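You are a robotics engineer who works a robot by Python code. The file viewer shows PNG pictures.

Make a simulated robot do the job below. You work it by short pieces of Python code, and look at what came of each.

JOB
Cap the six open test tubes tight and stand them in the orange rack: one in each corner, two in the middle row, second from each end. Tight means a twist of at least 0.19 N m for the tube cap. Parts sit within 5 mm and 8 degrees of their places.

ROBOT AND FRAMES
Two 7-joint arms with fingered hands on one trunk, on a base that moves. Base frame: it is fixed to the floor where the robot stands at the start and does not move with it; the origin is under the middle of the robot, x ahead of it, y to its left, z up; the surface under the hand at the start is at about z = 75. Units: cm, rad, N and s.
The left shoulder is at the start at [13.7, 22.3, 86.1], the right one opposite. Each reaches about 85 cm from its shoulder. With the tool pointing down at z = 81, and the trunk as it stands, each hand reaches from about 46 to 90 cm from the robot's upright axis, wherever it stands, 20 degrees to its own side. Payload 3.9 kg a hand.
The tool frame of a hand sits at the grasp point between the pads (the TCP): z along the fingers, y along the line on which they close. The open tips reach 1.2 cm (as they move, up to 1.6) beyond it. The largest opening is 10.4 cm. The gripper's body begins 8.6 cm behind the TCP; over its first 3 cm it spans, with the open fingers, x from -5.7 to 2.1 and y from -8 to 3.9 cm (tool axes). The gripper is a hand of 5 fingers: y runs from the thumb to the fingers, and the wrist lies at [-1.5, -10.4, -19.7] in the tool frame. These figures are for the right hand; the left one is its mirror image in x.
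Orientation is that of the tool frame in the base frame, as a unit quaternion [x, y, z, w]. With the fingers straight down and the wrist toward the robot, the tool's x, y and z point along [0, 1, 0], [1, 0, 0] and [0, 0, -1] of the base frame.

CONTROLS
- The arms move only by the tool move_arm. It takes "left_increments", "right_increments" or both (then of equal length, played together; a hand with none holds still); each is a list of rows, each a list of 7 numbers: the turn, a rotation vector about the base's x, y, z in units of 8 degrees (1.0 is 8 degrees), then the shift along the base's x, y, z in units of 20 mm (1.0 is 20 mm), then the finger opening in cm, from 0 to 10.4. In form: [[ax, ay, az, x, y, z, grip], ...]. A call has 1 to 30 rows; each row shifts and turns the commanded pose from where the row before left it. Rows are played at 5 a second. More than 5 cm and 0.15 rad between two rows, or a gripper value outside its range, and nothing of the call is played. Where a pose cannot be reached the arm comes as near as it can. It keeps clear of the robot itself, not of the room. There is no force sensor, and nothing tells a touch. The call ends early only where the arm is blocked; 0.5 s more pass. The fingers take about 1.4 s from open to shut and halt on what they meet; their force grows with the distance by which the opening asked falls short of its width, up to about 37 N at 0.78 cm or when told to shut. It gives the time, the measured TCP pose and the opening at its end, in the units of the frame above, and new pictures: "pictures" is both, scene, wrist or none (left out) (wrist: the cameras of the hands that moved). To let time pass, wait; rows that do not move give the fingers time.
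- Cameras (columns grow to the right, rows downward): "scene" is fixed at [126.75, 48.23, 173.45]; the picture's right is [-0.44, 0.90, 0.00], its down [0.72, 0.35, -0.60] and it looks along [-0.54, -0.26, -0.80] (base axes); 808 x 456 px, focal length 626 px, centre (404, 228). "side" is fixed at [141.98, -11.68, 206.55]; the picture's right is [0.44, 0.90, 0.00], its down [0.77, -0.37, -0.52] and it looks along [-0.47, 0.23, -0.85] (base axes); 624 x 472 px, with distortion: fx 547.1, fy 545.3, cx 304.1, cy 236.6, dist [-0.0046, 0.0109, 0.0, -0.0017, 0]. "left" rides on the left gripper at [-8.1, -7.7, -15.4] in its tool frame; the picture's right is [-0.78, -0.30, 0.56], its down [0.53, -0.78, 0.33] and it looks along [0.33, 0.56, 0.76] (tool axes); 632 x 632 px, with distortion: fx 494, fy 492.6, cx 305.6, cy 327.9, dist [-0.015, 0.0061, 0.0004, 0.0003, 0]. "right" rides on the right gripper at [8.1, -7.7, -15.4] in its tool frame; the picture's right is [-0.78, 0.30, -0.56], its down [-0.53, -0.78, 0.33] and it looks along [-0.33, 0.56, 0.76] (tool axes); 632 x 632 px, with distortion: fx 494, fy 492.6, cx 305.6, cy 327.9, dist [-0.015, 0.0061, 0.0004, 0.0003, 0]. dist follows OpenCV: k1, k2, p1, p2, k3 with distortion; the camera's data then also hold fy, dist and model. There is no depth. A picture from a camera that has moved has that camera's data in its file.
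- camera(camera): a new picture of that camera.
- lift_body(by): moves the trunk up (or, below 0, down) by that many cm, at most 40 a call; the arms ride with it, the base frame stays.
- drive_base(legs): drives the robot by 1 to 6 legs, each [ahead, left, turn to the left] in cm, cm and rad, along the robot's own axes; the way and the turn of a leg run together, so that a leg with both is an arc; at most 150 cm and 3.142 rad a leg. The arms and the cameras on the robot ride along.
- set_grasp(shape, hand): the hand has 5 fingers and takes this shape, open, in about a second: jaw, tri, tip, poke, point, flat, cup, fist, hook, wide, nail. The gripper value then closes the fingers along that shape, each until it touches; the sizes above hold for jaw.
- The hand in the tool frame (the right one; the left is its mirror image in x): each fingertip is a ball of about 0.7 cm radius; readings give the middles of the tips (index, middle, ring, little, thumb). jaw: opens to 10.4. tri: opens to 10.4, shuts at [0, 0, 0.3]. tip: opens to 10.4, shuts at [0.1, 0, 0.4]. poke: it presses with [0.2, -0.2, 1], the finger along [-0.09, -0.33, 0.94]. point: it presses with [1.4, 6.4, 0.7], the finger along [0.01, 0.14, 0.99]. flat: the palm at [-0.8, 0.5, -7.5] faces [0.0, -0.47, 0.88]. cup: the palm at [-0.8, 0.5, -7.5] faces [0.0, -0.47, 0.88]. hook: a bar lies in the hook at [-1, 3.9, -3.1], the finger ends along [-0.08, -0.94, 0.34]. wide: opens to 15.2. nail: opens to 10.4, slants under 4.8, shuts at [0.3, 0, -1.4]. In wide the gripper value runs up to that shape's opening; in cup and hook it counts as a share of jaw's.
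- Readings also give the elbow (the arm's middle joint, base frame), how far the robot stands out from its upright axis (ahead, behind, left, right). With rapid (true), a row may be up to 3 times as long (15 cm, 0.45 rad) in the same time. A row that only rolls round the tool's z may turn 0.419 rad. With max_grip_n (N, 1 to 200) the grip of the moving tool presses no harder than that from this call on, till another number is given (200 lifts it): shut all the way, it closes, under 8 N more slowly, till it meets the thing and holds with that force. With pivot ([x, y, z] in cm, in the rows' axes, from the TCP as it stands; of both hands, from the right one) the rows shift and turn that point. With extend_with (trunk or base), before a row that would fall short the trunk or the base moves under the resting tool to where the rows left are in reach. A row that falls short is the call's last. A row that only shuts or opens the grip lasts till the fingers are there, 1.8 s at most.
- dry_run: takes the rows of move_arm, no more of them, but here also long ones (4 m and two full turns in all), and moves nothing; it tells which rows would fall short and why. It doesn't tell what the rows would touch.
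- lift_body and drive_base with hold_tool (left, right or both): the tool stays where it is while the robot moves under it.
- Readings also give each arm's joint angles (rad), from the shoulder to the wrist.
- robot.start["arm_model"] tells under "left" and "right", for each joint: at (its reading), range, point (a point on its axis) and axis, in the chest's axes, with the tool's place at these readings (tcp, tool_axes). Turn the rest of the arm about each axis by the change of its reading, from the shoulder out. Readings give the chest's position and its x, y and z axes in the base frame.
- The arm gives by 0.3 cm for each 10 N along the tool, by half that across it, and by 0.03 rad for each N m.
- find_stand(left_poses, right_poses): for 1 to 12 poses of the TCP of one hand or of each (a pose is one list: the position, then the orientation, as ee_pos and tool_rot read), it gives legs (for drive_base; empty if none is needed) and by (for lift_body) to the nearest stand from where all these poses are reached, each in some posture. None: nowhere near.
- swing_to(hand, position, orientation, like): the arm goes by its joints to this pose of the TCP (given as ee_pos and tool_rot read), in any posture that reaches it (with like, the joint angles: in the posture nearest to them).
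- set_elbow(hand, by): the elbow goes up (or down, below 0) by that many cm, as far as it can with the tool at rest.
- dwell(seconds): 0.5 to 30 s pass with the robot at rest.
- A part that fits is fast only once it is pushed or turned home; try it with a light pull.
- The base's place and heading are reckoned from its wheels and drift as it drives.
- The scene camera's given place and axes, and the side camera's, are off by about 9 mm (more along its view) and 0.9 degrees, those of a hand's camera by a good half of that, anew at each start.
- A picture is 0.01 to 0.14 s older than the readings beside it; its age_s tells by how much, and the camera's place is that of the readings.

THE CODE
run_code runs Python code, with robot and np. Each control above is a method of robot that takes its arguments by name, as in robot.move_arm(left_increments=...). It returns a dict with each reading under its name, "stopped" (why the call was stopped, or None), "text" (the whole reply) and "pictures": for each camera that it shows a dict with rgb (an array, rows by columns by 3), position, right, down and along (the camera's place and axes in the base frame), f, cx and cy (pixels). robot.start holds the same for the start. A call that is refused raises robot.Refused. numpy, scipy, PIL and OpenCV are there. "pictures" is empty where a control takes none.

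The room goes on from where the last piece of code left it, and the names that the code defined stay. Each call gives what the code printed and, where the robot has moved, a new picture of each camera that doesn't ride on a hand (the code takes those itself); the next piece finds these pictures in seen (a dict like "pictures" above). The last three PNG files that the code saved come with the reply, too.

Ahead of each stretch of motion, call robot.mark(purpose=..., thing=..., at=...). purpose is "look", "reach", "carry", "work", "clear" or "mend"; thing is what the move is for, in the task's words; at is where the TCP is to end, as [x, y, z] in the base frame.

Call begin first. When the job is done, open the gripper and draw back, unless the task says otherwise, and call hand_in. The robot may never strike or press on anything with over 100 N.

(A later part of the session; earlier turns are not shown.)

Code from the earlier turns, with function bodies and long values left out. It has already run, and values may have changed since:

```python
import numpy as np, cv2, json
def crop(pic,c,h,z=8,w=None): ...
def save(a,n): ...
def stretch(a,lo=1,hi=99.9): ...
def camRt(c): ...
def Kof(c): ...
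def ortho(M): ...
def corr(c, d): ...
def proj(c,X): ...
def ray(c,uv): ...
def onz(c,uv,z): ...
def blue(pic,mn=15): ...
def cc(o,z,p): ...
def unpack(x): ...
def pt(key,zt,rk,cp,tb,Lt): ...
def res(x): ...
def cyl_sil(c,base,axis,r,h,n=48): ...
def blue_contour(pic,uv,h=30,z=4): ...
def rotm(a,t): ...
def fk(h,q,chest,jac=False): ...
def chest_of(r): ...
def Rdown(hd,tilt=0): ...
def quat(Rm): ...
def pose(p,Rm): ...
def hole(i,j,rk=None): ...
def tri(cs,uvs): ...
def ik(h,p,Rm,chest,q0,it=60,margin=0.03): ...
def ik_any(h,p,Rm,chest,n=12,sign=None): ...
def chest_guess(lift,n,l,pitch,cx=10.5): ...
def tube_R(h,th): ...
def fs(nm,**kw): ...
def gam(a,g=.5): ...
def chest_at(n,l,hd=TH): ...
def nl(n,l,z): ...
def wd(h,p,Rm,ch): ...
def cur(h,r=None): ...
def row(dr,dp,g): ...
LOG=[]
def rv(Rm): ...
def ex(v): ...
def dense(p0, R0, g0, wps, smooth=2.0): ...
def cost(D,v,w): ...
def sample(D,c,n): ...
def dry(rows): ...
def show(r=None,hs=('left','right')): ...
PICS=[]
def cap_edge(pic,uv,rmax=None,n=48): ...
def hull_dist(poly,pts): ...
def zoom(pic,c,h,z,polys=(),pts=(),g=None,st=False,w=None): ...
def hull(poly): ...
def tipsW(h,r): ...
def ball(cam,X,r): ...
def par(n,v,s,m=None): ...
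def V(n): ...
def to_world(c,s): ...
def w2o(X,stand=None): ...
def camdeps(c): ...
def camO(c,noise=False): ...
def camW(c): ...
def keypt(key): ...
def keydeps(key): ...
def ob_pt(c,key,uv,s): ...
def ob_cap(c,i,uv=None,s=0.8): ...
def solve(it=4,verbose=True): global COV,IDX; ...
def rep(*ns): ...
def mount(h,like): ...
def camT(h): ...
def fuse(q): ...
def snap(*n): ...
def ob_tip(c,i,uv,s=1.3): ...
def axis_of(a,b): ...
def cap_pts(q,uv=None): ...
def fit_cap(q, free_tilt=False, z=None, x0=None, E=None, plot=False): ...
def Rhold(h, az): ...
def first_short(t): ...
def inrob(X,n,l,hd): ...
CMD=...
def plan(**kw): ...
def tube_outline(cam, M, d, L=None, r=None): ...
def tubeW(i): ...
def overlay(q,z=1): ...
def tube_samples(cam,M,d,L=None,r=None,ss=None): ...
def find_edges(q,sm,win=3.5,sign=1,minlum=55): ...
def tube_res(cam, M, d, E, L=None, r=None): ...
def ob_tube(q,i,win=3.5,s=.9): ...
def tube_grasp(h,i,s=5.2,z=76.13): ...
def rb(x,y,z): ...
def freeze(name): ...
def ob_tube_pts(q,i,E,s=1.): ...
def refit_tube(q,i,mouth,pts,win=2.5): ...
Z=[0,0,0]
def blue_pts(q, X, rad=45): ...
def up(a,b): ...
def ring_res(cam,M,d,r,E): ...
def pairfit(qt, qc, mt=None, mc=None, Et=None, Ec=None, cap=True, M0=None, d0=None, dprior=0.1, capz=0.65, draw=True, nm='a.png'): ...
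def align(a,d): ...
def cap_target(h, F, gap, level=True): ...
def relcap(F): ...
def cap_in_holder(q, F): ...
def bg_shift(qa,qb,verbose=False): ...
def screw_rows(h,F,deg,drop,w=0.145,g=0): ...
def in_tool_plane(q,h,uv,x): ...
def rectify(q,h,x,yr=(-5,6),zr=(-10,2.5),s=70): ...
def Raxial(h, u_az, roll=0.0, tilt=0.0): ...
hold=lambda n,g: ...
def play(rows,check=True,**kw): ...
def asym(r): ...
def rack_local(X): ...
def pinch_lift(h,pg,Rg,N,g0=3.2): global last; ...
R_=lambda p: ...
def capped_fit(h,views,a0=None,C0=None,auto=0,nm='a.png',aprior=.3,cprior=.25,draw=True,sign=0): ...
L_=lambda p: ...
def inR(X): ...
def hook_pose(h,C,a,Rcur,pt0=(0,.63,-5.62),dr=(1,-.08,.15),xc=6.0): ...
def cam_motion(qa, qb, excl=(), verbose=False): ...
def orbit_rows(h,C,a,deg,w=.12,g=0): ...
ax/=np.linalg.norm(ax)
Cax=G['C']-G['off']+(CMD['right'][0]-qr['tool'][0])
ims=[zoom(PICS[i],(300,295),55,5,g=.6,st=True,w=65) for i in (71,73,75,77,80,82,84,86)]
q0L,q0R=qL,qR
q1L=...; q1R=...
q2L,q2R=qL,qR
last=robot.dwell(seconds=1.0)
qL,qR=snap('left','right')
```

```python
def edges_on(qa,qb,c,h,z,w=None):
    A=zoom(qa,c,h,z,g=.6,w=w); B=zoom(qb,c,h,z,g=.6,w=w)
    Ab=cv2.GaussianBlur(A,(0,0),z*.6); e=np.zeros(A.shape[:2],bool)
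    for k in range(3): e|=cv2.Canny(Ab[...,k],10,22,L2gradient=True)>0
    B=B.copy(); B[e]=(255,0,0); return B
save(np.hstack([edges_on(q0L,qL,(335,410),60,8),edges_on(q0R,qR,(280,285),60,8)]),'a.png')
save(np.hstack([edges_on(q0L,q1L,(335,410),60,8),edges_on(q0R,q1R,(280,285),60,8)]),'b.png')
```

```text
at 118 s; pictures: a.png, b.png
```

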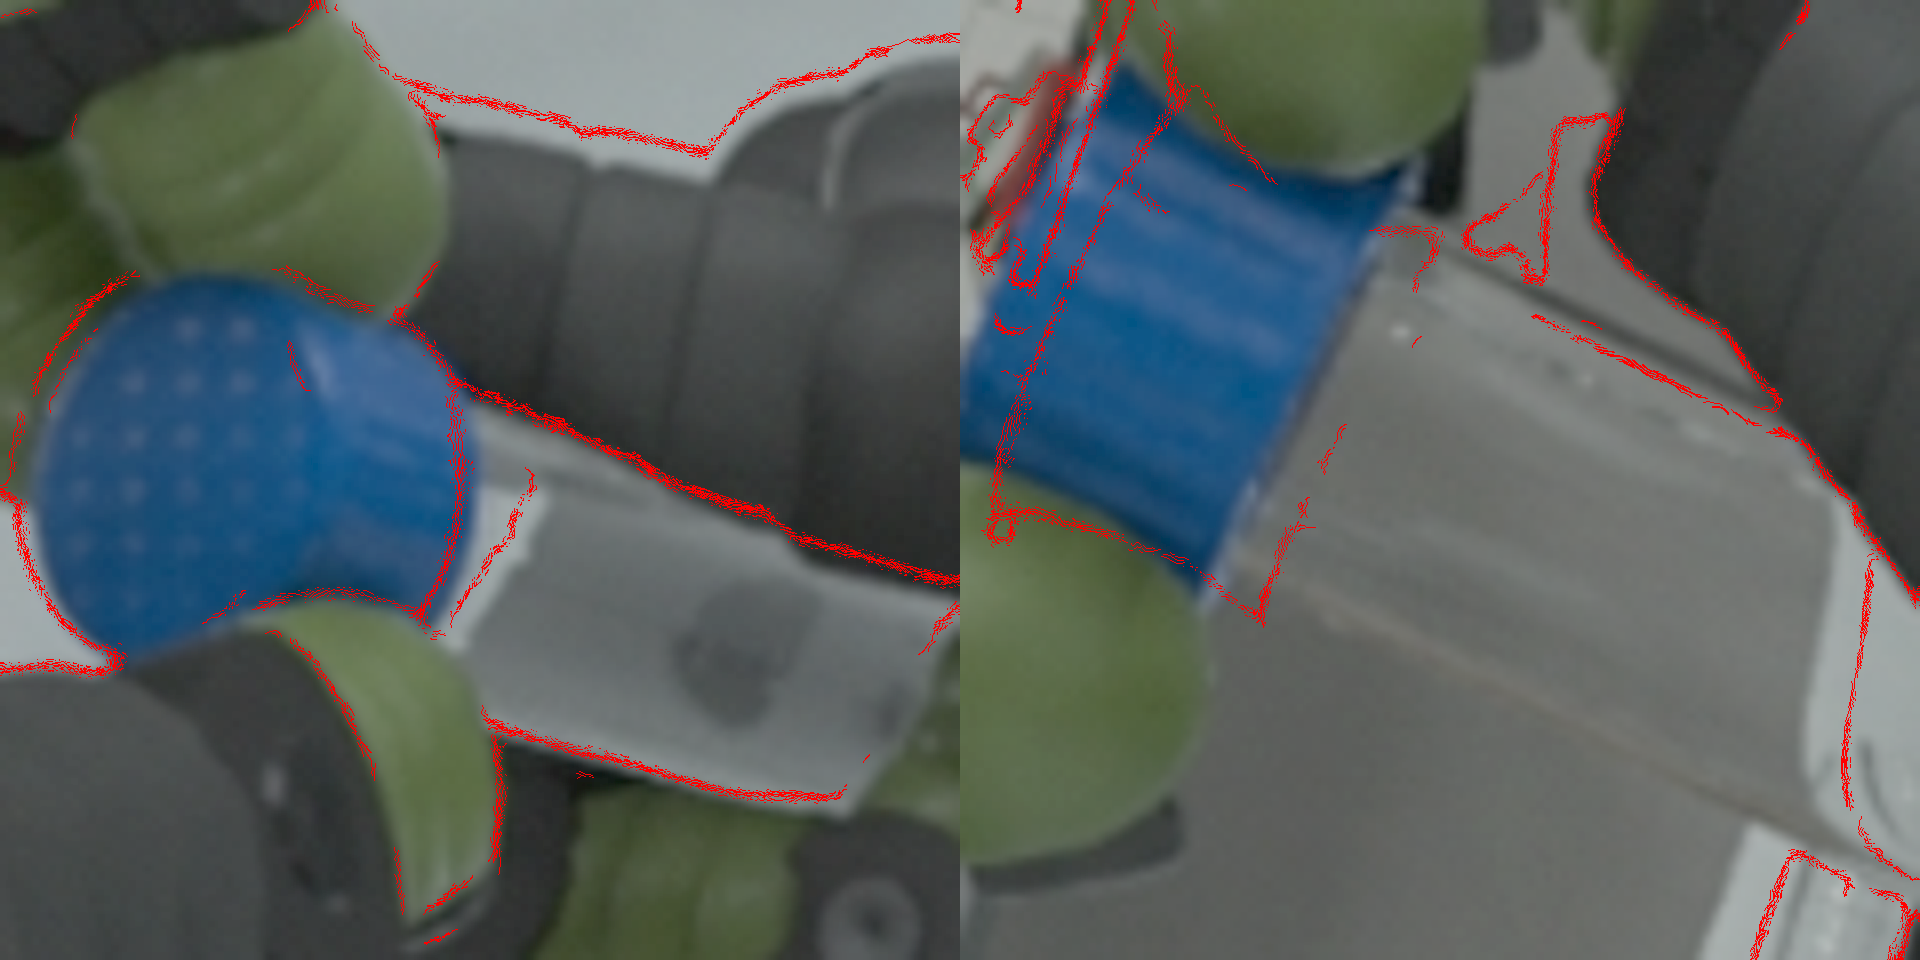

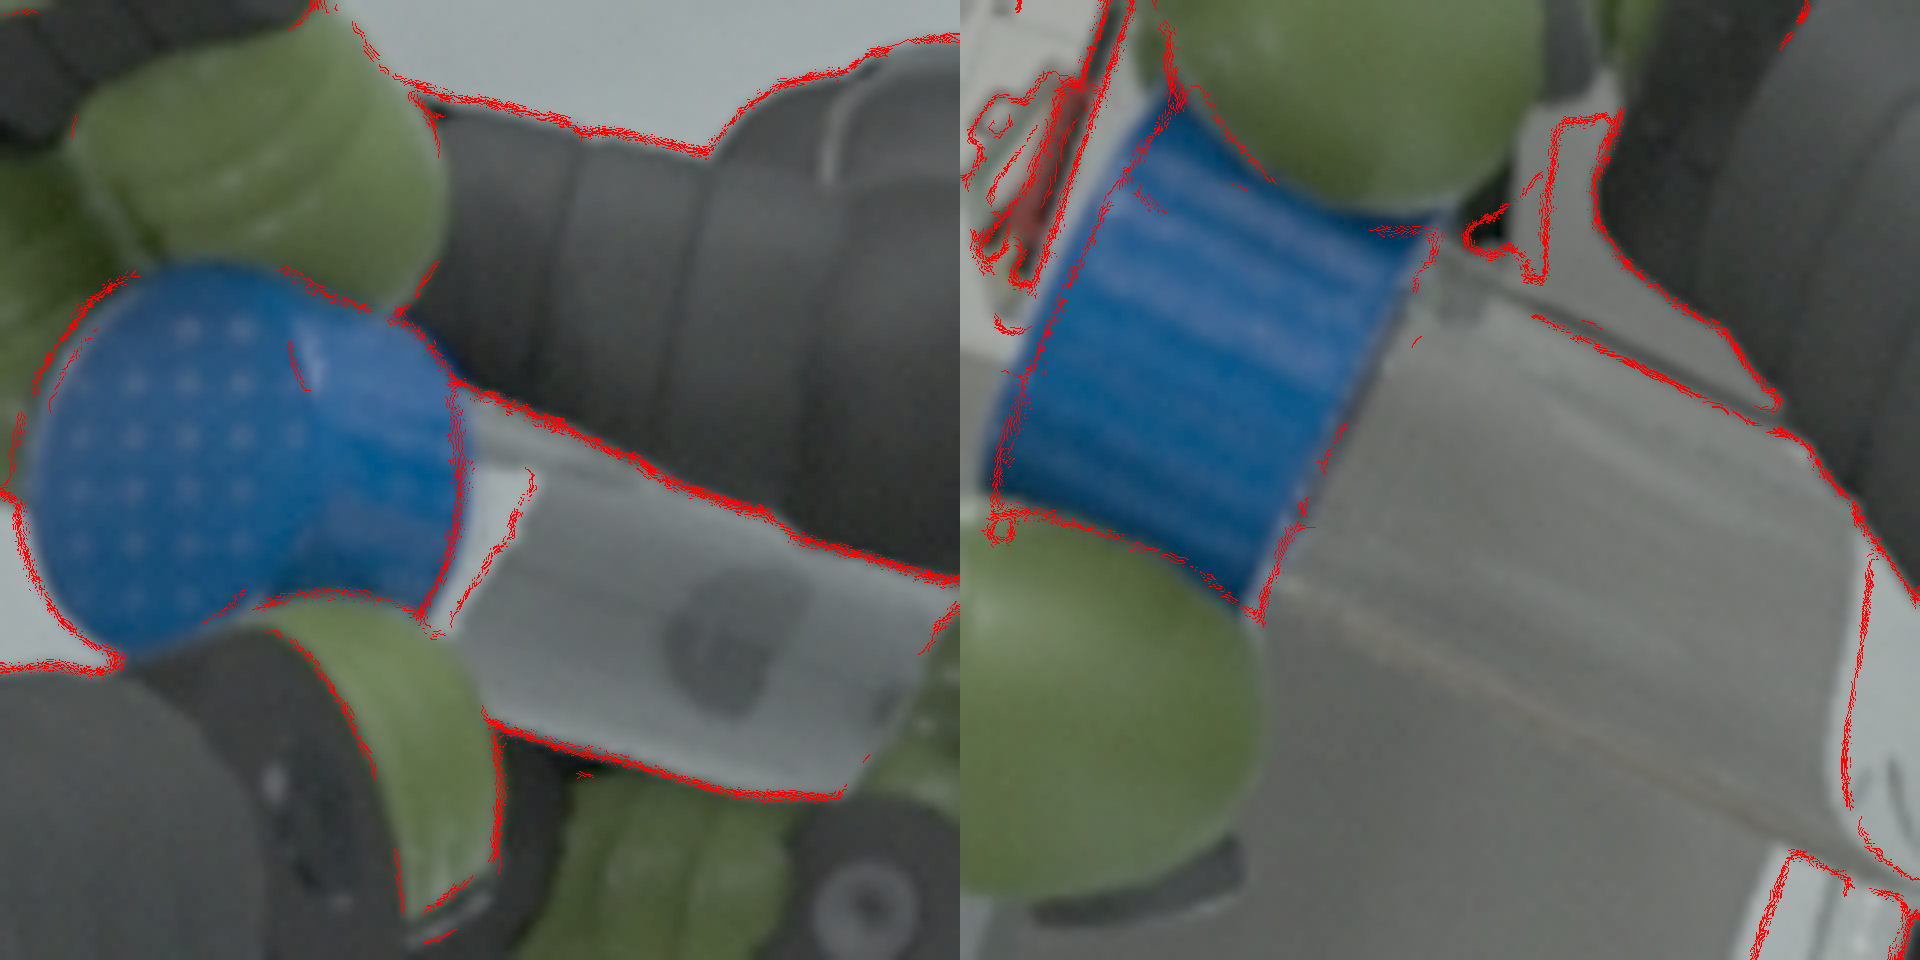

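```python
for i,s in enumerate(LOG):
    o=[]
    for h in('left','right'):
        p,Rm=cur(h,s); t=s[h+'_fingertips']
        o.append('%s z%.1f hd%4.0f w%.2f I%s M%s T%s'%(h[0],p[2],np.degrees(np.arctan2(Rm[1,1],Rm[0,1])),s[h+'_grip_width'],t[0],t[1],t[4]))
    if i<45: print(i,s['time'],' | '.join(o).replace(', ',','))
print([(i,q['name'][0],q['state']['time']) for i,q in enumerate(PICS[:66])])
```

```text
2.23,0.45] M[-0.86,2.35,0.39] T[-0.07,-2.37,0.3]
3 13.2 l z103.0 hd  -0 w10.19 I[-0.88,5.78,0.34] M[0.83,5.91,0.46] T[0.04,-5.99,0.2] | r z76.2 hd  55 w1.57 I[0.88,1.3,0.5] M[-0.88,1.56,0.42] T[0.1,-1.73,0.31]
4 16.6 l z89.2 hd -70 w3.29 I[-0.9,2.53,0.33] M[0.92,2.46,0.43] T[0.01,-2.57,0.3] | r z97.0 hd  72 w0.98 I[0.93,1.11,0.47] M[-0.88,1.25,0.47] T[0.05,-1.35,0.37]
5 21.3 l z76.3 hd -55 w3.16 I[-0.89,2.29,0.41] M[0.95,2.36,0.36] T[-0.02,-2.32,0.24] | r z97.1 hd  87 w0.97 I[0.88,0.99,0.41] M[-0.89,1.09,0.42] T[0.0,-1.43,0.32]
6 22.2 l z76.3 hd -55 w1.38 I[-0.84,1.2,0.41] M[0.99,1.24,0.42] T[-0.02,-1.73,0.28] | r z97.0 hd  87 w0.98 I[0.93,0.86,0.38] M[-0.89,1.09,0.42] T[-0.15,-1.54,0.3]
7 26.5 l z86.0 hd  23 w0.00 I[-0.9,0.0,0.32] M[0.91,-0.69,-0.35] T[-0.06,0.78,-0.16] | r z97.1 hd  87 w0.96 I[0.93,0.86,0.38] M[-0.89,1.09,0.42] T[-0.1,-1.43,0.3]
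8 31.0 l z79.4 hd -54 w3.19 I[-0.89,2.3,0.37] M[0.9,2.25,0.41] T[0.02,-2.3,0.31] | r z97.1 hd  87 w0.98 I[0.87,1.0,0.36] M[-0.9,1.2,0.44] T[-0.1,-1.43,0.3]
9 32.0 l z76.0 hd -58 w2.31 I[-0.73,1.62,0.31] M[0.89,1.56,0.33] T[0.03,-1.43,0.2] | r z97.0 hd  87 w0.98 I[0.87,1.0,0.36] M[-0.9,1.2,0.44] T[-0.1,-1.43,0.3]
10 32.9 l z76.2 hd -58 w0.96 I[-0.93,1.18,0.49] M[0.93,1.22,0.37] T[0.05,-1.66,0.36] | r z97.1 hd  87 w0.98 I[0.87,1.0,0.36] M[-0.82,1.26,0.41] T[-0.1,-1.43,0.3]
11 34.9 l z77.5 hd -58 w0.73 I[-0.91,1.04,0.46] M[0.9,1.1,0.36] T[-0.03,-1.53,0.3] | r z97.1 hd  87 w0.95 I[0.98,1.08,0.52] M[-0.82,1.26,0.41] T[0.09,-1.45,0.32]
12 36.3 l z78.0 hd -58 w0.02 I[-0.9,0.67,0.36] M[0.88,0.33,0.35] T[-0.22,-0.28,0.27] | r z97.1 hd  87 w0.96 I[0.82,1.0,0.5] M[-0.82,1.26,0.41] T[-0.01,-1.49,0.3]
13 37.9 l z78.5 hd -47 w3.19 I[-0.95,2.27,0.39] M[0.82,2.3,0.38] T[-0.02,-2.37,0.29] | r z97.1 hd  87 w0.96 I[0.82,1.0,0.5] M[-0.82,1.26,0.41] T[-0.01,-1.49,0.3]
14 38.6 l z76.2 hd -49 w3.20 I[-0.95,2.27,0.39] M[0.82,2.3,0.38] T[-0.02,-2.37,0.29] | r z97.1 hd  87 w0.96 I[0.82,1.0,0.5] M[-0.82,1.26,0.41] T[-0.01,-1.49,0.3]
15 40.4 l z76.1 hd -49 w1.11 I[-0.96,1.21,0.39] M[0.89,1.01,0.35] T[-0.02,-1.46,0.32] | r z97.1 hd  87 w0.96 I[0.82,1.0,0.5] M[-0.82,1.26,0.41] T[-0.01,-1.49,0.3]
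16 42.3 l z78.7 hd -49 w1.04 I[-0.88,1.08,0.37] M[0.89,1.01,0.35] T[0.17,-1.32,0.23] | r z97.1 hd  87 w0.93 I[1.01,1.0,0.4] M[-0.82,1.26,0.41] T[-0.01,-1.49,0.3]
17 46.9 l z86.0 hd  23 w1.00 I[-0.88,0.97,0.36] M[0.87,1.01,0.41] T[0.03,-1.46,0.29] | r z97.0 hd  87 w0.93 I[1.01,1.0,0.4] M[-0.82,1.26,0.41] T[0.16,-1.46,0.35]
18 48.6 l z86.0 hd  23 w1.00 I[-0.88,0.97,0.36] M[0.88,1.09,0.45] T[0.03,-1.46,0.29] | r z93.0 hd  87 w0.93 I[1.01,1.0,0.4] M[-0.82,1.26,0.41] T[0.16,-1.46,0.35]
19 49.6 l z86.0 hd  23 w1.00 I[-0.88,0.97,0.36] M[0.88,1.09,0.45] T[0.03,-1.46,0.29] | r z91.9 hd  87 w0.92 I[1.01,1.0,0.4] M[-0.82,1.26,0.41] T[0.16,-1.46,0.35]
20 50.1 l z85.8 hd  23 w1.00 I[-0.88,0.97,0.36] M[0.88,1.09,0.45] T[0.03,-1.46,0.29] | r z91.6 hd  87 w0.93 I[1.01,1.0,0.4] M[-0.82,1.26,0.41] T[0.16,-1.46,0.35]
21 53.4 l z85.8 hd  23 w1.04 I[-0.88,0.97,0.36] M[0.88,1.09,0.45] T[0.03,-1.46,0.29] | r z91.7 hd -13 w0.91 I[0.97,1.01,0.5] M[-0.82,1.26,0.41] T[0.16,-1.46,0.35]
22 56.7 l z85.8 hd  23 w1.04 I[-0.82,0.99,0.41] M[0.88,1.09,0.45] T[0.03,-1.46,0.29] | r z91.5 hd-113 w0.94 I[0.97,1.01,0.5] M[-0.82,1.26,0.41] T[0.02,-1.52,0.24]
23 58.5 l z85.8 hd  23 w0.90 I[-0.86,1.07,0.34] M[0.89,1.06,0.39] T[0.08,-1.38,0.35] | r z91.5 hd-158 w0.94 I[0.97,1.01,0.5] M[-0.82,1.26,0.41] T[0.02,-1.52,0.24]
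24 60.3 l z85.8 hd  23 w0.89 I[-0.86,1.07,0.34] M[0.89,1.06,0.39] T[0.08,-1.38,0.35] | r z91.5 hd 157 w0.94 I[0.97,1.01,0.5] M[-0.82,1.26,0.41] T[0.02,-1.52,0.24]
25 62.2 l z86.0 hd  23 w0.89 I[-0.86,1.07,0.34] M[0.92,1.1,0.43] T[0.08,-1.38,0.35] | r z91.4 hd 112 w0.94 I[0.97,1.01,0.5] M[-0.82,1.26,0.41] T[0.02,-1.52,0.24]
26 64.7 l z86.0 hd  23 w0.64 I[-0.78,0.68,0.34] M[0.76,0.63,0.22] T[-0.13,-0.61,0.15] | r z91.5 hd  67 w0.99 I[0.86,1.06,0.46] M[-0.89,1.07,0.46] T[0.16,-1.53,0.3]
27 68.5 l z92.3 hd  20 w3.02 I[-0.93,2.28,0.42] M[0.82,2.27,0.42] T[-0.02,-2.42,0.29] | r z91.3 hd -62 w0.95 I[0.9,0.87,0.43] M[-0.89,1.07,0.46] T[-0.07,-1.42,0.33]
28 71.0 l z92.4 hd  20 w3.02 I[-0.93,2.28,0.42] M[0.82,2.27,0.42] T[-0.02,-2.42,0.29] | r z92.0 hd -15 w0.94 I[0.9,0.87,0.43] M[-0.89,1.07,0.46] T[-0.07,-1.42,0.33]
29 72.8 l z92.3 hd  -2 w3.21 I[-0.88,2.35,0.35] M[0.79,2.32,0.42] T[-0.02,-2.42,0.29] | r z99.4 hd -16 w0.95 I[0.9,0.87,0.43] M[-0.89,1.07,0.46] T[-0.07,-1.42,0.33]
30 73.9 l z95.1 hd  -2 w3.16 I[-0.91,2.31,0.43] M[0.79,2.32,0.42] T[-0.02,-2.42,0.29] | r z99.4 hd -16 w0.95 I[0.9,0.87,0.43] M[-0.89,1.07,0.46] T[-0.07,-1.42,0.33]
31 75.9 l z95.0 hd  -2 w0.39 I[-0.71,0.21,0.09] M[1.17,-0.04,0.02] T[0.02,0.35,-0.29] | r z99.6 hd -16 w0.86 I[0.9,0.75,0.4] M[-0.86,1.32,0.46] T[-0.07,-1.42,0.33]
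32 81.6 l z99.9 hd  50 w3.17 I[-0.85,2.35,0.4] M[0.93,2.39,0.35] T[0.04,-2.53,0.31] | r z79.0 hd  67 w3.23 I[0.94,2.29,0.36] M[-0.8,2.33,0.38] T[-0.02,-2.31,0.31]
33 82.7 l z99.9 hd  50 w3.17 I[-0.85,2.35,0.4] M[0.93,2.39,0.35] T[0.04,-2.53,0.31] | r z76.1 hd  67 w3.21 I[0.94,2.29,0.36] M[-0.8,2.33,0.38] T[-0.02,-2.31,0.31]
34 83.4 l z99.9 hd  50 w3.17 I[-0.85,2.35,0.4] M[0.93,2.39,0.35] T[0.04,-2.53,0.31] | r z76.2 hd  67 w1.82 I[0.95,1.58,0.35] M[-0.93,1.35,0.4] T[-0.03,-1.89,0.28]
35 85.5 l z99.9 hd  50 w3.17 I[-0.85,2.35,0.4] M[0.93,2.39,0.35] T[0.04,-2.53,0.31] | r z78.5 hd  67 w0.70 I[0.89,1.21,0.35] M[-0.71,0.99,0.39] T[0.0,-1.48,0.38]
36 90.0 l z96.1 hd  60 w3.17 I[-0.85,2.35,0.4] M[0.93,2.39,0.35] T[0.04,-2.53,0.31] | r z86.4 hd   7 w0.70 I[0.89,1.21,0.35] M[-0.71,0.99,0.39] T[0.0,-1.48,0.38]
37 91.4 l z91.6 hd  59 w3.13 I[-0.85,2.35,0.4] M[0.93,2.39,0.35] T[-0.01,-2.34,0.31] | r z86.4 hd   7 w0.71 I[0.89,1.21,0.35] M[-0.71,0.99,0.39] T[0.0,-1.48,0.38]
38 92.8 l z91.6 hd  59 w1.08 I[-0.95,1.29,0.46] M[0.94,1.2,0.44] T[-0.08,-1.38,0.32] | r z86.4 hd   7 w0.71 I[0.89,1.21,0.35] M[-0.71,0.99,0.39] T[0.0,-1.48,0.38]
39 95.8 l z91.6 hd  59 w1.07 I[-0.89,1.15,0.42] M[0.94,1.2,0.44] T[-0.08,-1.38,0.32] | r z85.7 hd   7 w4.03 I[0.85,2.69,0.43] M[-0.98,2.7,0.27] T[0.05,-2.82,0.23]
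40 99.0 l z93.1 hd  60 w1.07 I[-0.89,1.15,0.42] M[0.94,1.2,0.44] T[-0.08,-1.38,0.32] | r z87.8 hd   7 w4.00 I[0.81,3.35,-1.68] M[-0.97,3.7,-1.04] T[4.91,4.76,-4.15]
41 100.5 l z93.1 hd  60 w1.07 I[-0.89,1.15,0.42] M[0.94,1.2,0.44] T[-0.08,-1.38,0.32] | r z87.8 hd   7 w2.27 I[0.62,1.34,-3.08] M[-0.98,1.41,-2.58] T[4.3,5.14,-4.29]
42 101.4 l z93.1 hd  60 w1.07 I[-0.89,1.15,0.42] M[0.94,1.2,0.44] T[-0.08,-1.38,0.32] | r z87.8 hd   7 w2.14 I[0.68,1.22,-3.17] M[-1.02,1.35,-2.73] T[5.04,4.89,-4.11]
43 102.4 l z93.1 hd  60 w1.08 I[-0.89,1.15,0.42] M[0.94,1.2,0.44] T[-0.08,-1.38,0.32] | r z87.8 hd   7 w0.79 I[0.73,0.7,-4.07] M[-0.94,0.39,-4.49] T[5.04,4.89,-4.11]
44 104.5 l z93.1 hd  60 w1.07 I[-0.86,1.34,0.33] M[0.94,1.2,0.44] T[-0.08,-1.38,0.32] | r z87.8 hd   7 w0.20 I[0.75,0.2,-4.72] M[-1.02,0.19,-5.42] T[5.04,4.89,-4.11]
[(0, 's', 0.0), (1, 's', 0.0), (2, 'l', 0.0), (3, 'r', 0.0), (4, 'l', 7.0), (5, 'r', 7.0), (6, 'r', 10.6), (7, 'r', 11.6), (8, 'r', 12.4), (9, 'r', 13.2), (10, 'r', 16.6), (11, 'l', 16.6), (12, 'l', 19.5), (13, 'r', 19.5), (14, 'l', 21.3), (15, 'l', 22.2), (16, 'l', 26.5), (17, 'r', 26.5), (18, 'l', 31.0), (19, 'l', 32.0), (20, 'l', 32.9), (21, 'l', 33.7), (22, 'l', 34.9), (23, 'l', 36.3), (24, 'r', 36.3), (25, 'l', 37.9), (26, 'l', 41.0), (27, 'l', 42.3), (28, 'l', 46.9), (29, 'r', 46.9), (30, 'l', 48.6), (31, 'r', 48.6), (32, 'l', 49.6), (33, 'r', 49.6), (34, 'l', 50.1), (35, 'l', 53.4), (36, 'r', 53.4), (37, 'l', 56.7), (38, 'r', 56.7), (39, 'l', 58.5), (40, 'l', 60.3), (41, 'l', 62.2), (42, 'l', 64.7), (43, 'r', 64.7), (44, 'r', 68.5), (45, 'l', 71.0), (46, 'r', 71.0), (47, 'l', 72.8), (48, 'r', 72.8), (49, 'l', 73.9), (50, 'l', 76.7), (51, 'r', 76.7), (52, 'r', 81.6), (53, 'r', 84.1), (54, 'r', 85.5), (55, 'l', 90.0), (56, 'r', 90.0), (57, 'l', 91.4),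 (58, 'r', 91.4), (59, 'l', 93.6), (60, 'r', 93.6), (61, 'l', 97.4), (62, 'r', 97.4), (63, 'l', 99.0), (64, 'l', 100.5), (65, 'r', 100.5)]
at 118 s; pictures: none, as the robot has not moved
```

```python
save(np.vstack([np.hstack([zoom(PICS[i],(330,390),150,2,g=.65) for i in (47,49,50)]),np.hstack([zoom(PICS[i],(290,390),150,2,g=.65) for i in (46,48,51)])]),'a.png')
save(np.vstack([np.hstack([zoom(PICS[i],(330,390),100,3,g=.65) for i in (20,21,22)]),np.hstack([zoom(PICS[i],(330,390),100,3,g=.65) for i in (23,41,42)])]),'b.png')
for i in (30,31):
    for h in('left','right'):
        p,Rm=cur(h,LOG[i]); print(i,h,p,Rm[:,1],Rm[:,2])
```

```text
30 left [63.21 25.01 95.07] [ 0.959 -0.029 -0.281] [ 0.14  -0.814  0.563]
30 right [64.33 19.02 99.4 ] [ 0.862 -0.244 -0.443] [-0.052  0.829 -0.557]
31 left [63.13 25.05 95.03] [ 0.959 -0.031 -0.28 ] [ 0.138 -0.815  0.562]
31 right [64.34 19.1  99.58] [ 0.863 -0.246 -0.441] [-0.051  0.826 -0.561]
at 118 s; pictures: a.png, b.png
```

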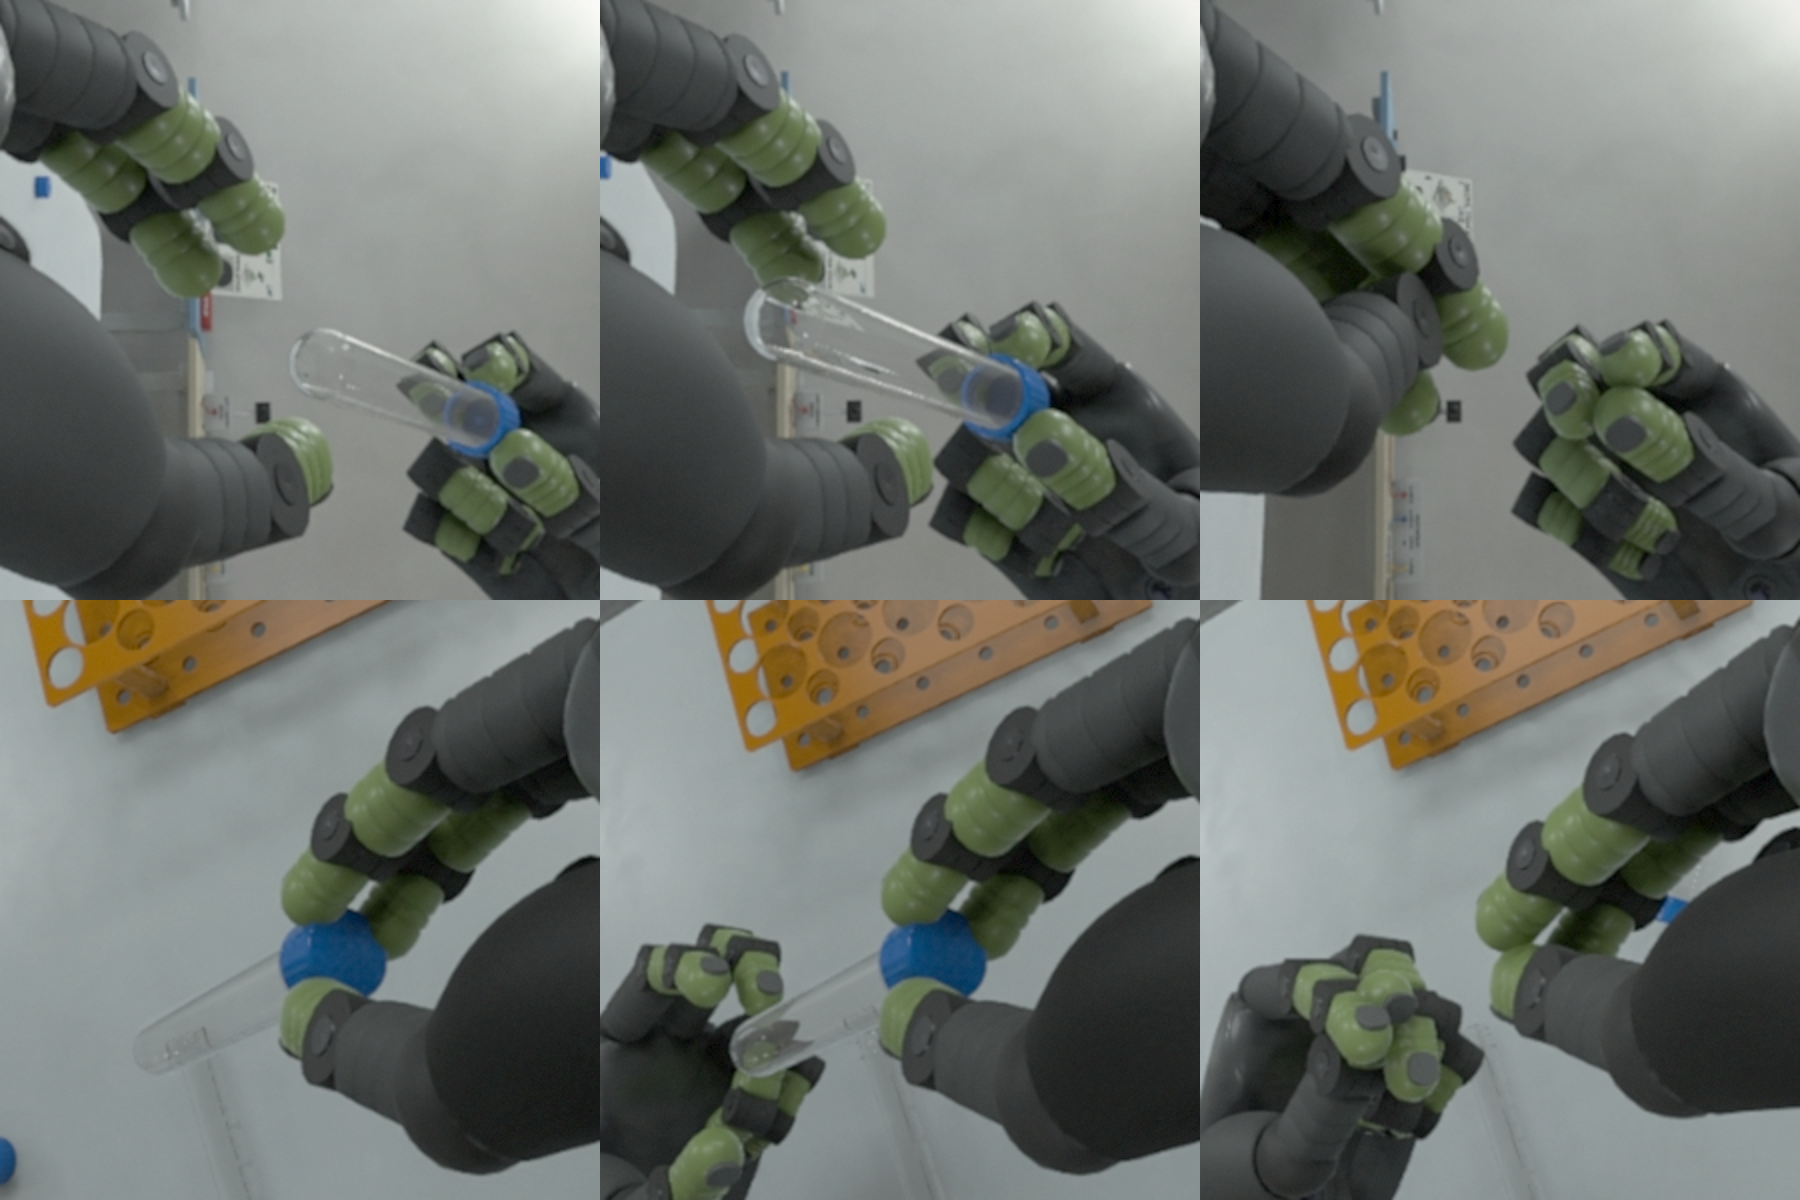

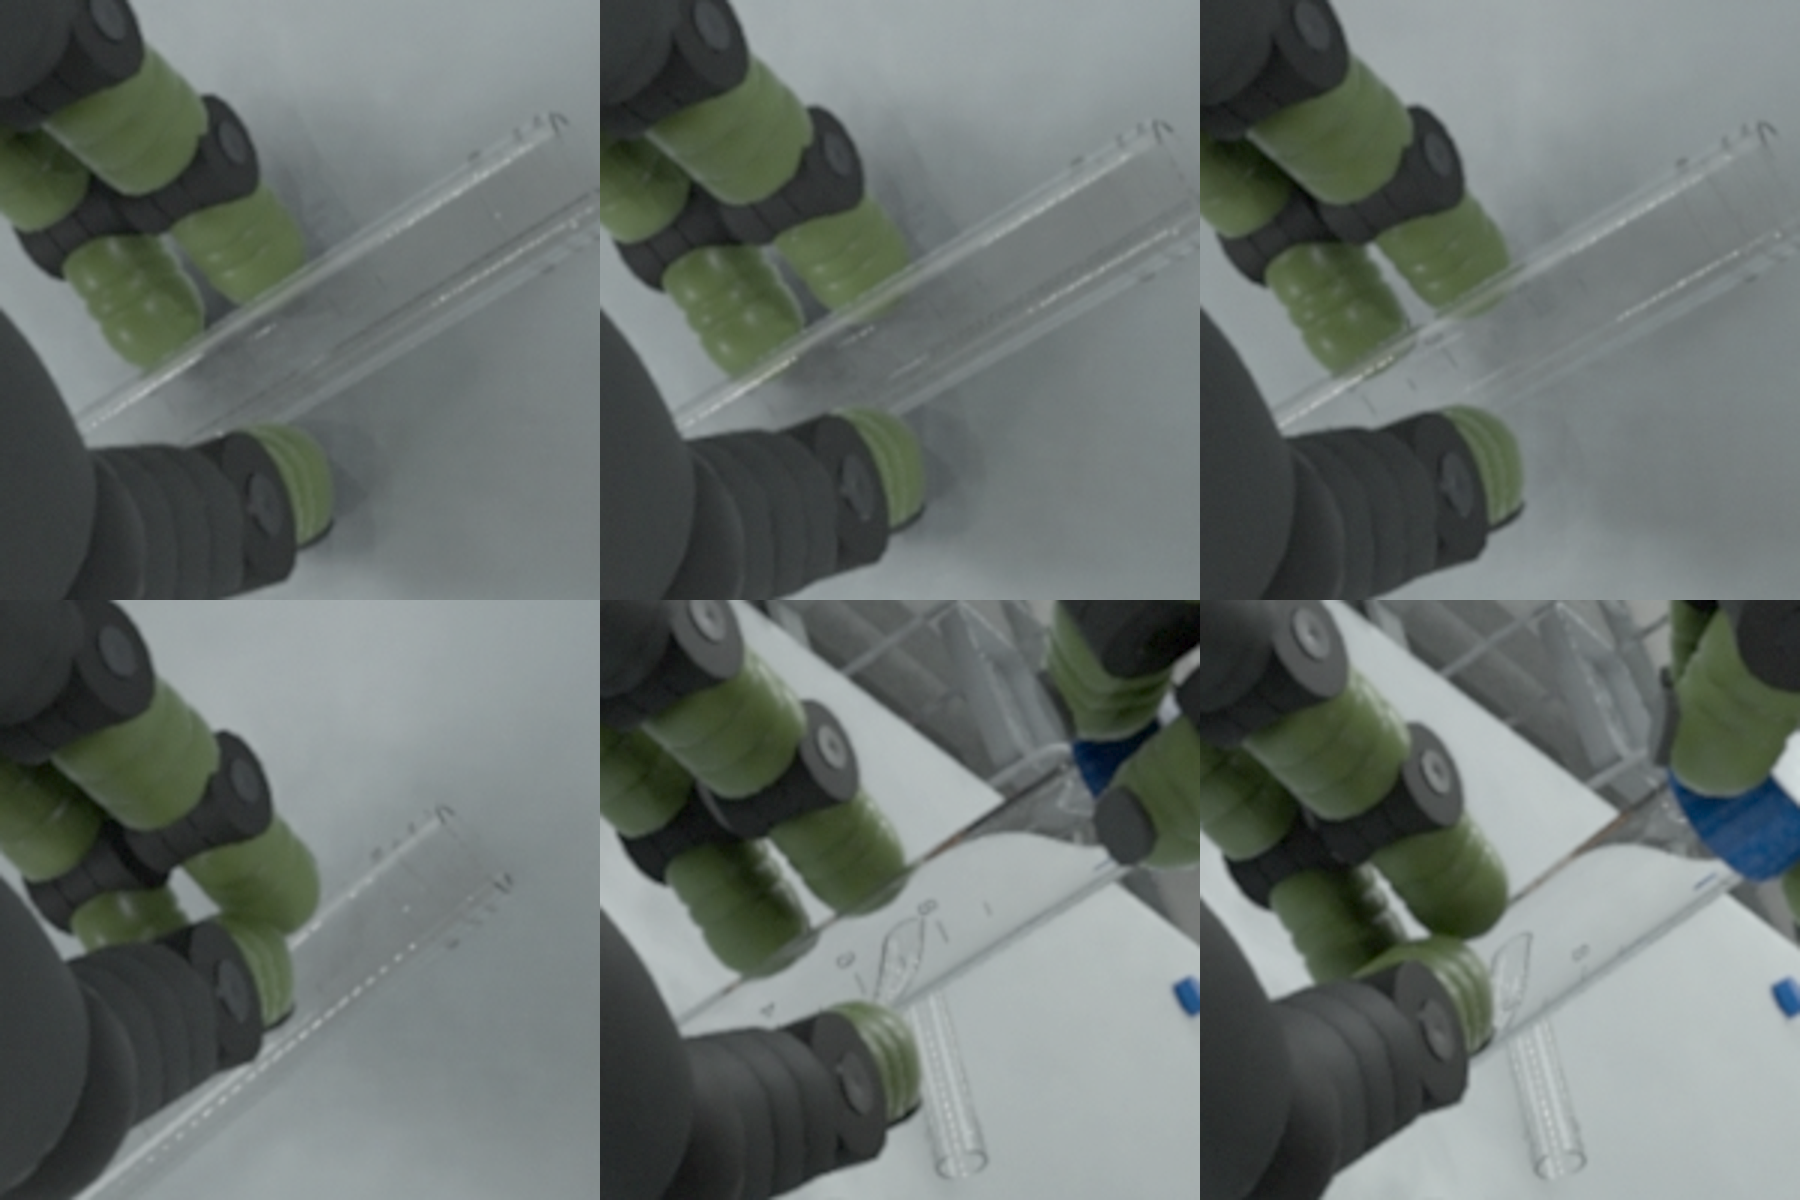

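```python
Fc=capped_fit('left',[(qL,None),(qR,None)],a0=qL['tool'][1].T@-ax,C0=(0.05,0.1,0.5),auto=2,aprior=.05)
pR,RR=qR['tool']; print('axis in right',RR.T@Fc['a'],'cap',RR.T@(Fc['C']-pR),'bottom',RR.T@(Fc['B']-pR))
```

```text
cap in hand [-0.032  0.095  0.419] axis in hand [-0.065 -0.04   0.997] sd [0.047 0.048 0.089 0.02  0.013] 
  C [63.889 21.565 92.297] a [0.053 0.166 0.985] (10.1 deg off vertical) bottom [63.387 20.003 83.041] off [ 0.055  0.044 -0.007 -0.243  0.34 ] cost 9.0/104
axis in right [0.955 0.027 0.295] cap [ 6.05   1.148 -4.151] bottom [-2.929  0.892 -6.922]
at 118 s; pictures: a.png
```

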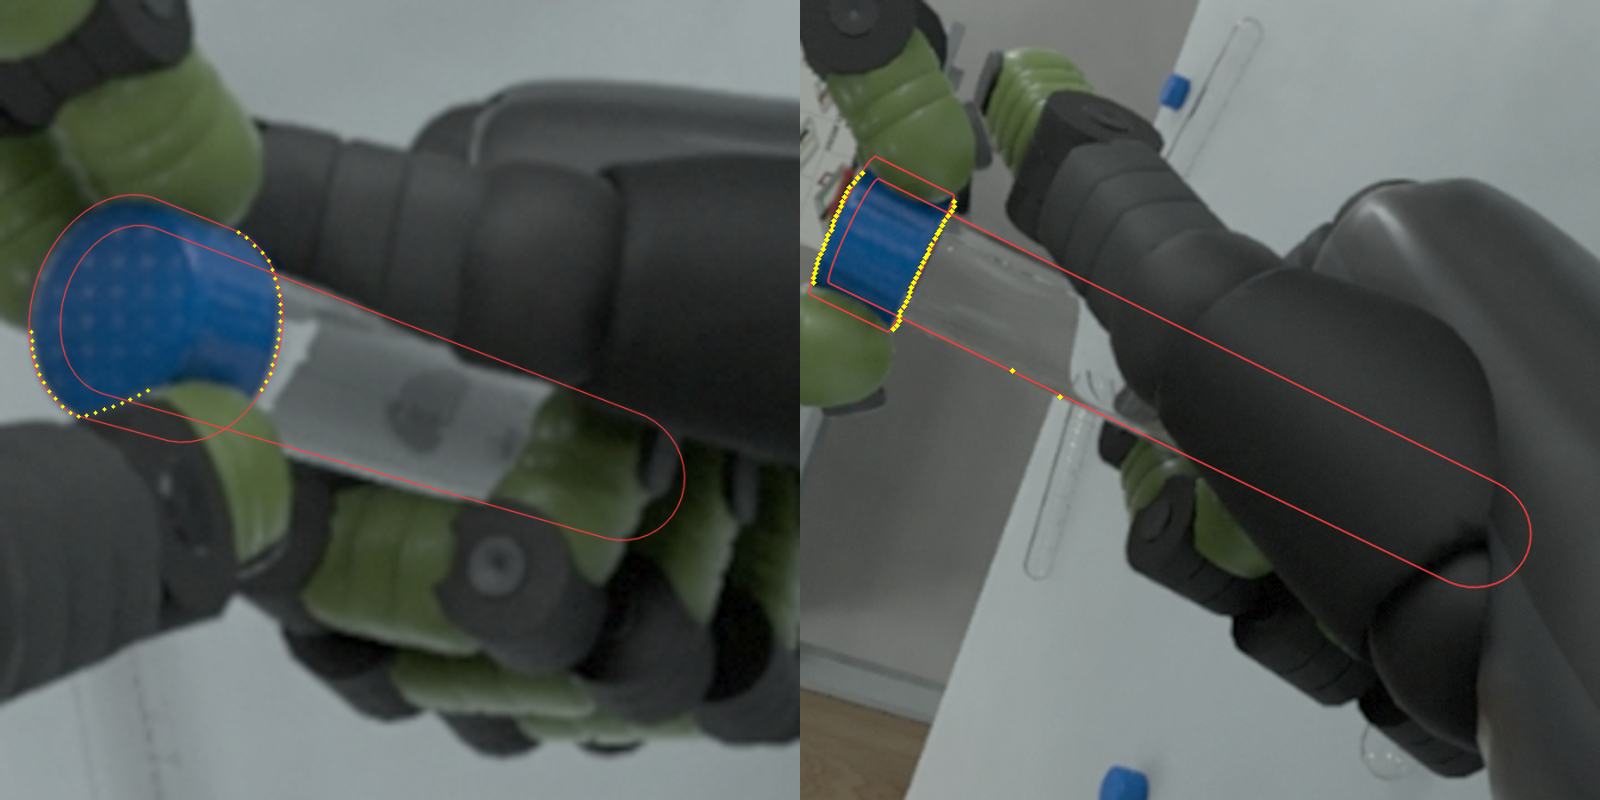

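```python
ax=Fc['a'].copy(); Cax=Fc['C'].copy()
def wedge_rows(h,a,Pv,u,th,dl,dz=0,n=3,g=0):
    p,Rm=CMD[h]; rows=[]; Pv=Pv.copy()
    for k in range(n):
        v=np.cross(a,-u)*np.radians(th)/n; t=(-u*dl+a*dz)/n
        p2=Pv+ex(v)@(p-Pv)+t; Pv+=t; rows.append(row(v,p2-p,g)); p=p2
    return {h:rows}
u=RR@np.array([0,-.55,.83]); u-=ax*(u@ax); u/=np.linalg.norm(u); print(u)
Pv=Cax-ax*6.9
robot.mark(purpose='work',thing='test tube: wedge it in the hook for tightening',at=list(CMD['right'][0]+ax*.7))
q3L,q3R=qL,qR
play(wedge_rows('right',ax,Pv,u,5,.25,.7),free=False)
qL,qR=snap('left','right')
def load(q0,q,a,u=None):
    b=cam_motion(q0,q); t=b[3:]; lat=t-a*(t@a)
    print('  rot',b[:3],'yaw %.2f mrad (%.3f Nm) axial %.2f mm lateral'%(b[:3]@a,b[:3]@a/30,t@a),lat,'' if u is None else 'along -u %.2f mm'%(-lat@u)); return b
load(q0L,qL,ax,u)
p,Rm=qL['tool']; print('left vs cmd',p-CMD['left'][0],rv(Rm@CMD['left'][1].T)*1e3)
print(last['left_fingertips'],last['right_fingertips'])
save(np.hstack([edges_on(q3L,qL,(360,420),95,5),edges_on(q3R,qR,(300,290),95,5)]),'a.png')
```

```text
[-0.994  0.101  0.037]
   right err [-0.102  0.113  0.033] [-0.002  0.001  0.001]
  rot [-0.511 -1.827 -0.644] yaw -0.97 mrad (-0.032 Nm) axial -0.12 mm lateral [ 0.814 -0.152 -0.019] along -u 0.83 mm
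left vs cmd [ 0.128  0.043 -0.085] [ 3.282 -2.976 -0.671]
[[-0.83, 1.22, 0.41], [0.79, 1.26, 0.42], [2.47, -0.41, -6.5], [3.7, -0.61, -7.08], [0.01, -1.47, 0.25]] [[0.76, -0.25, -6.52], [-0.87, -0.32, -6.92], [-2.84, -0.48, -7.39], [-4.38, -0.5, -7.72], [4.7, 5.0, -4.23]]
at 119 s; pictures: scene, side, a.png
```

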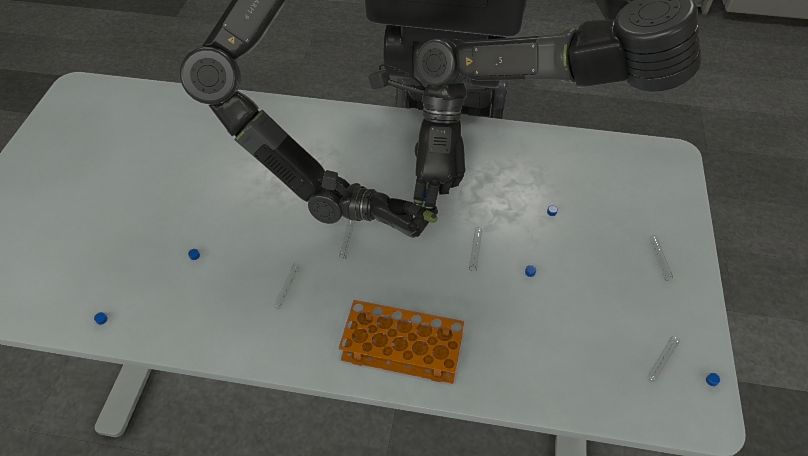

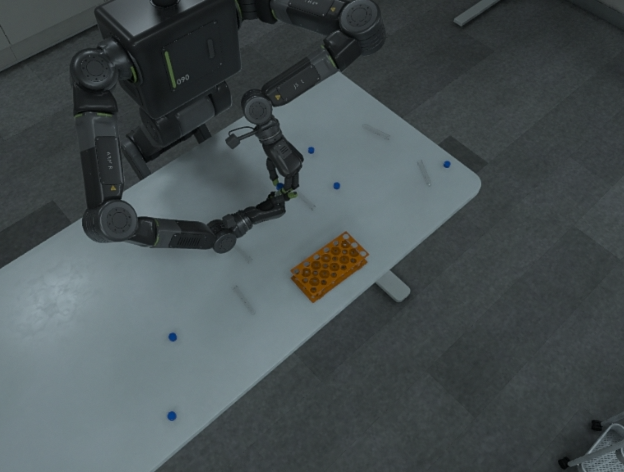

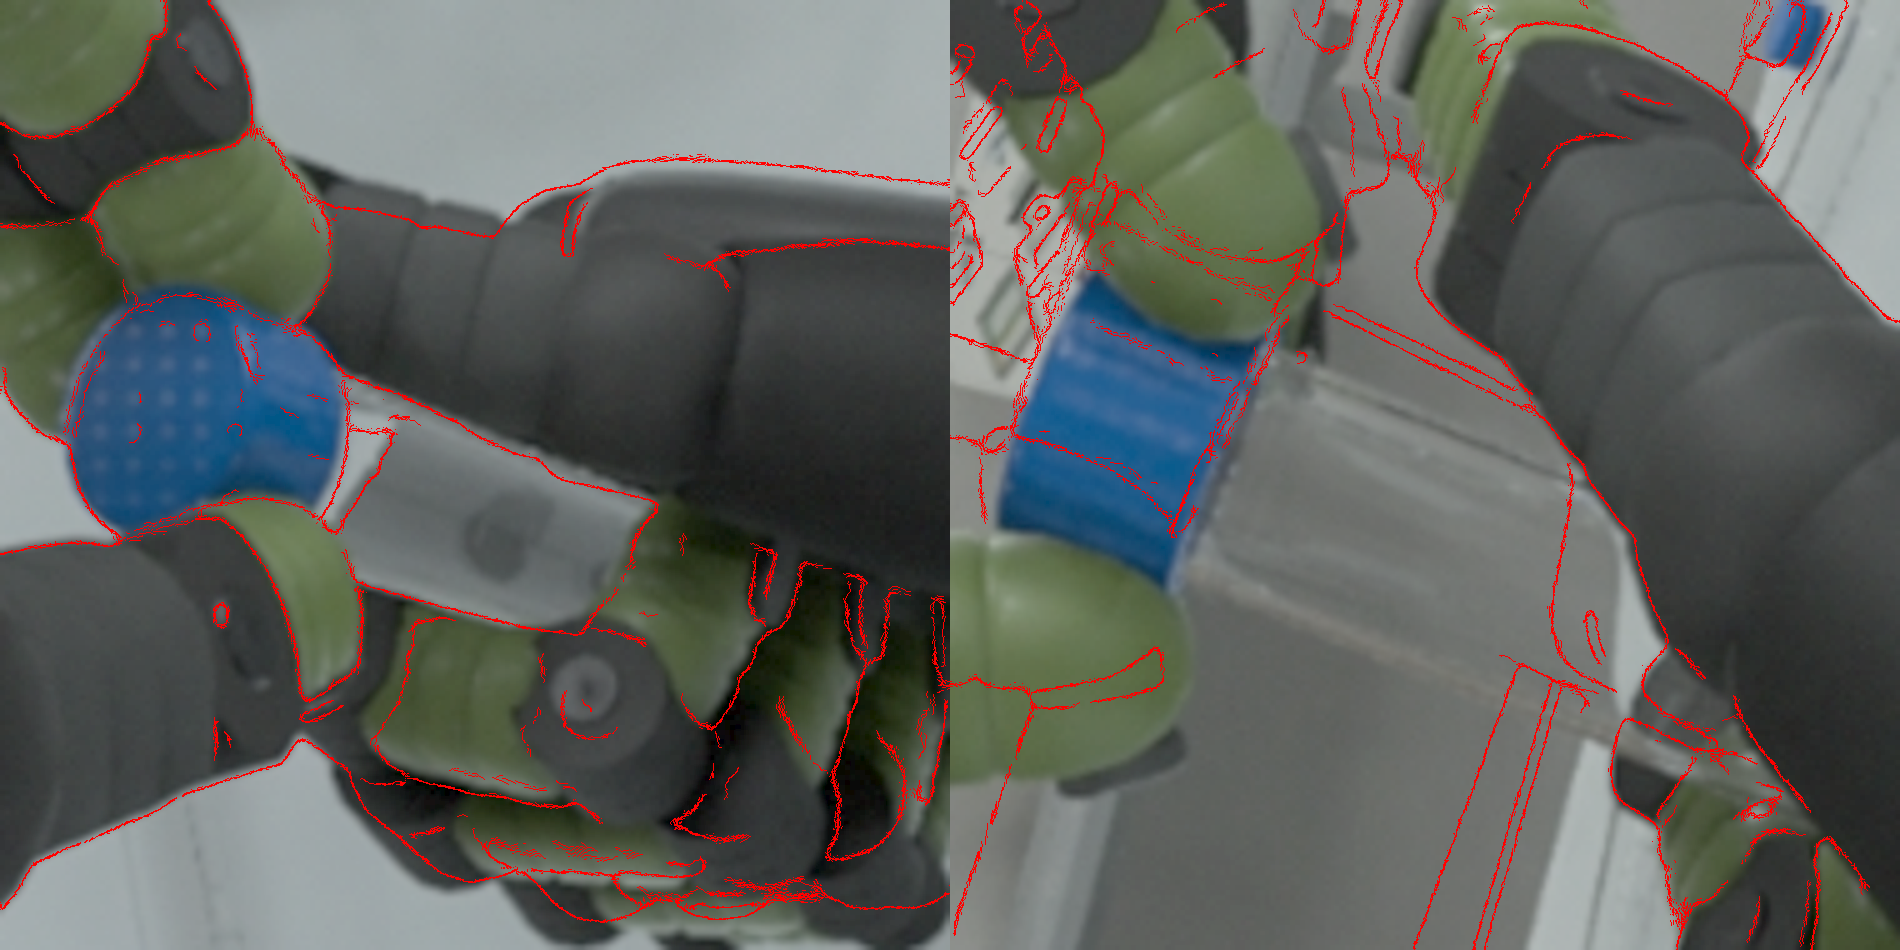

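```python
Pv=Pv-u*.25+ax*.7
play(wedge_rows('right',ax,Pv,u,3,.3,0,n=2),free=False)
qL,qR=snap('left','right'); q4L,q4R=qL,qR
b=load(q0L,qL,ax,u); print(last['left_fingertips'],last['right_fingertips'])
Cax=qL['tool'][0]+qL['tool'][1]@np.array([0,.15,.40])
robot.mark(purpose='work',thing='tighten the cap of the test tube',at=list(CMD['right'][0]))
ims=[(qL,qR)]
for k in range(2):
    play(orbit_rows('right',Cax-u*.3,ax,12),free=False)
    u=ex(ax*np.radians(12))@u
    qL,qR=snap('left','right'); ims.append((qL,qR))
    load(q0L,qL,ax,u); print(last['left_fingertips'],last['right_fingertips'])
save(np.vstack([np.hstack([zoom(a,(350,420),80,4,g=.6) for a,_ in ims]),np.hstack([zoom(b,(300,300),80,4,g=.6) for _,b in ims])]),'a.png')
```

```text
right err [-0.224  0.093 -0.161] [-0.004 -0.002 -0.003]
  rot [-0.06  -2.091 -1.102] yaw -1.44 mrad (-0.048 Nm) axial -0.17 mm lateral [ 1.065  0.038 -0.064] along -u 1.06 mm
[[-0.9, 1.29, 0.36], [0.95, 1.19, 0.4], [2.47, -0.41, -6.5], [3.7, -0.61, -7.08], [-0.03, -1.28, 0.31]] [[0.76, -0.25, -6.52], [-0.87, -0.32, -6.92], [-2.84, -0.48, -7.39], [-4.38, -0.5, -7.72], [3.88, 5.29, -4.26]]
   right err [-0.193  0.066 -0.017] [-0.005 -0.003 -0.004]
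  rot [-0.322 -3.503  0.635] yaw 0.03 mrad (0.001 Nm) axial 0.27 mm lateral [ 1.462  0.432 -0.152] along -u 1.51 mm
[[-1.07, 1.35, 0.47], [0.91, 1.19, 0.37], [2.47, -0.41, -6.5], [3.7, -0.61, -7.08], [-0.08, -1.27, 0.23]] [[0.76, -0.25, -6.52], [-1.01, -0.28, -6.86], [-2.84, -0.48, -7.39], [-4.38, -0.5, -7.72], [3.88, 5.29, -4.26]]
   right err [-0.14  -0.007 -0.073] [-0.006 -0.002 -0.006]
  rot [-0.598 -2.934  1.622] yaw 1.08 mrad (0.036 Nm) axial 0.06 mm lateral [ 1.15   0.531 -0.152] along -u 1.27 mm
[[-1.07, 1.35, 0.47], [0.91, 1.19, 0.37], [2.47, -0.41, -6.5], [3.7, -0.61, -7.08], [-0.08, -1.27, 0.23]] [[0.76, -0.25, -6.52], [-1.01, -0.28, -6.86], [-2.84, -0.48, -7.39], [-4.38, -0.5, -7.72], [3.88, 5.29, -4.26]]
at 122 s; pictures: scene, side, a.png
```

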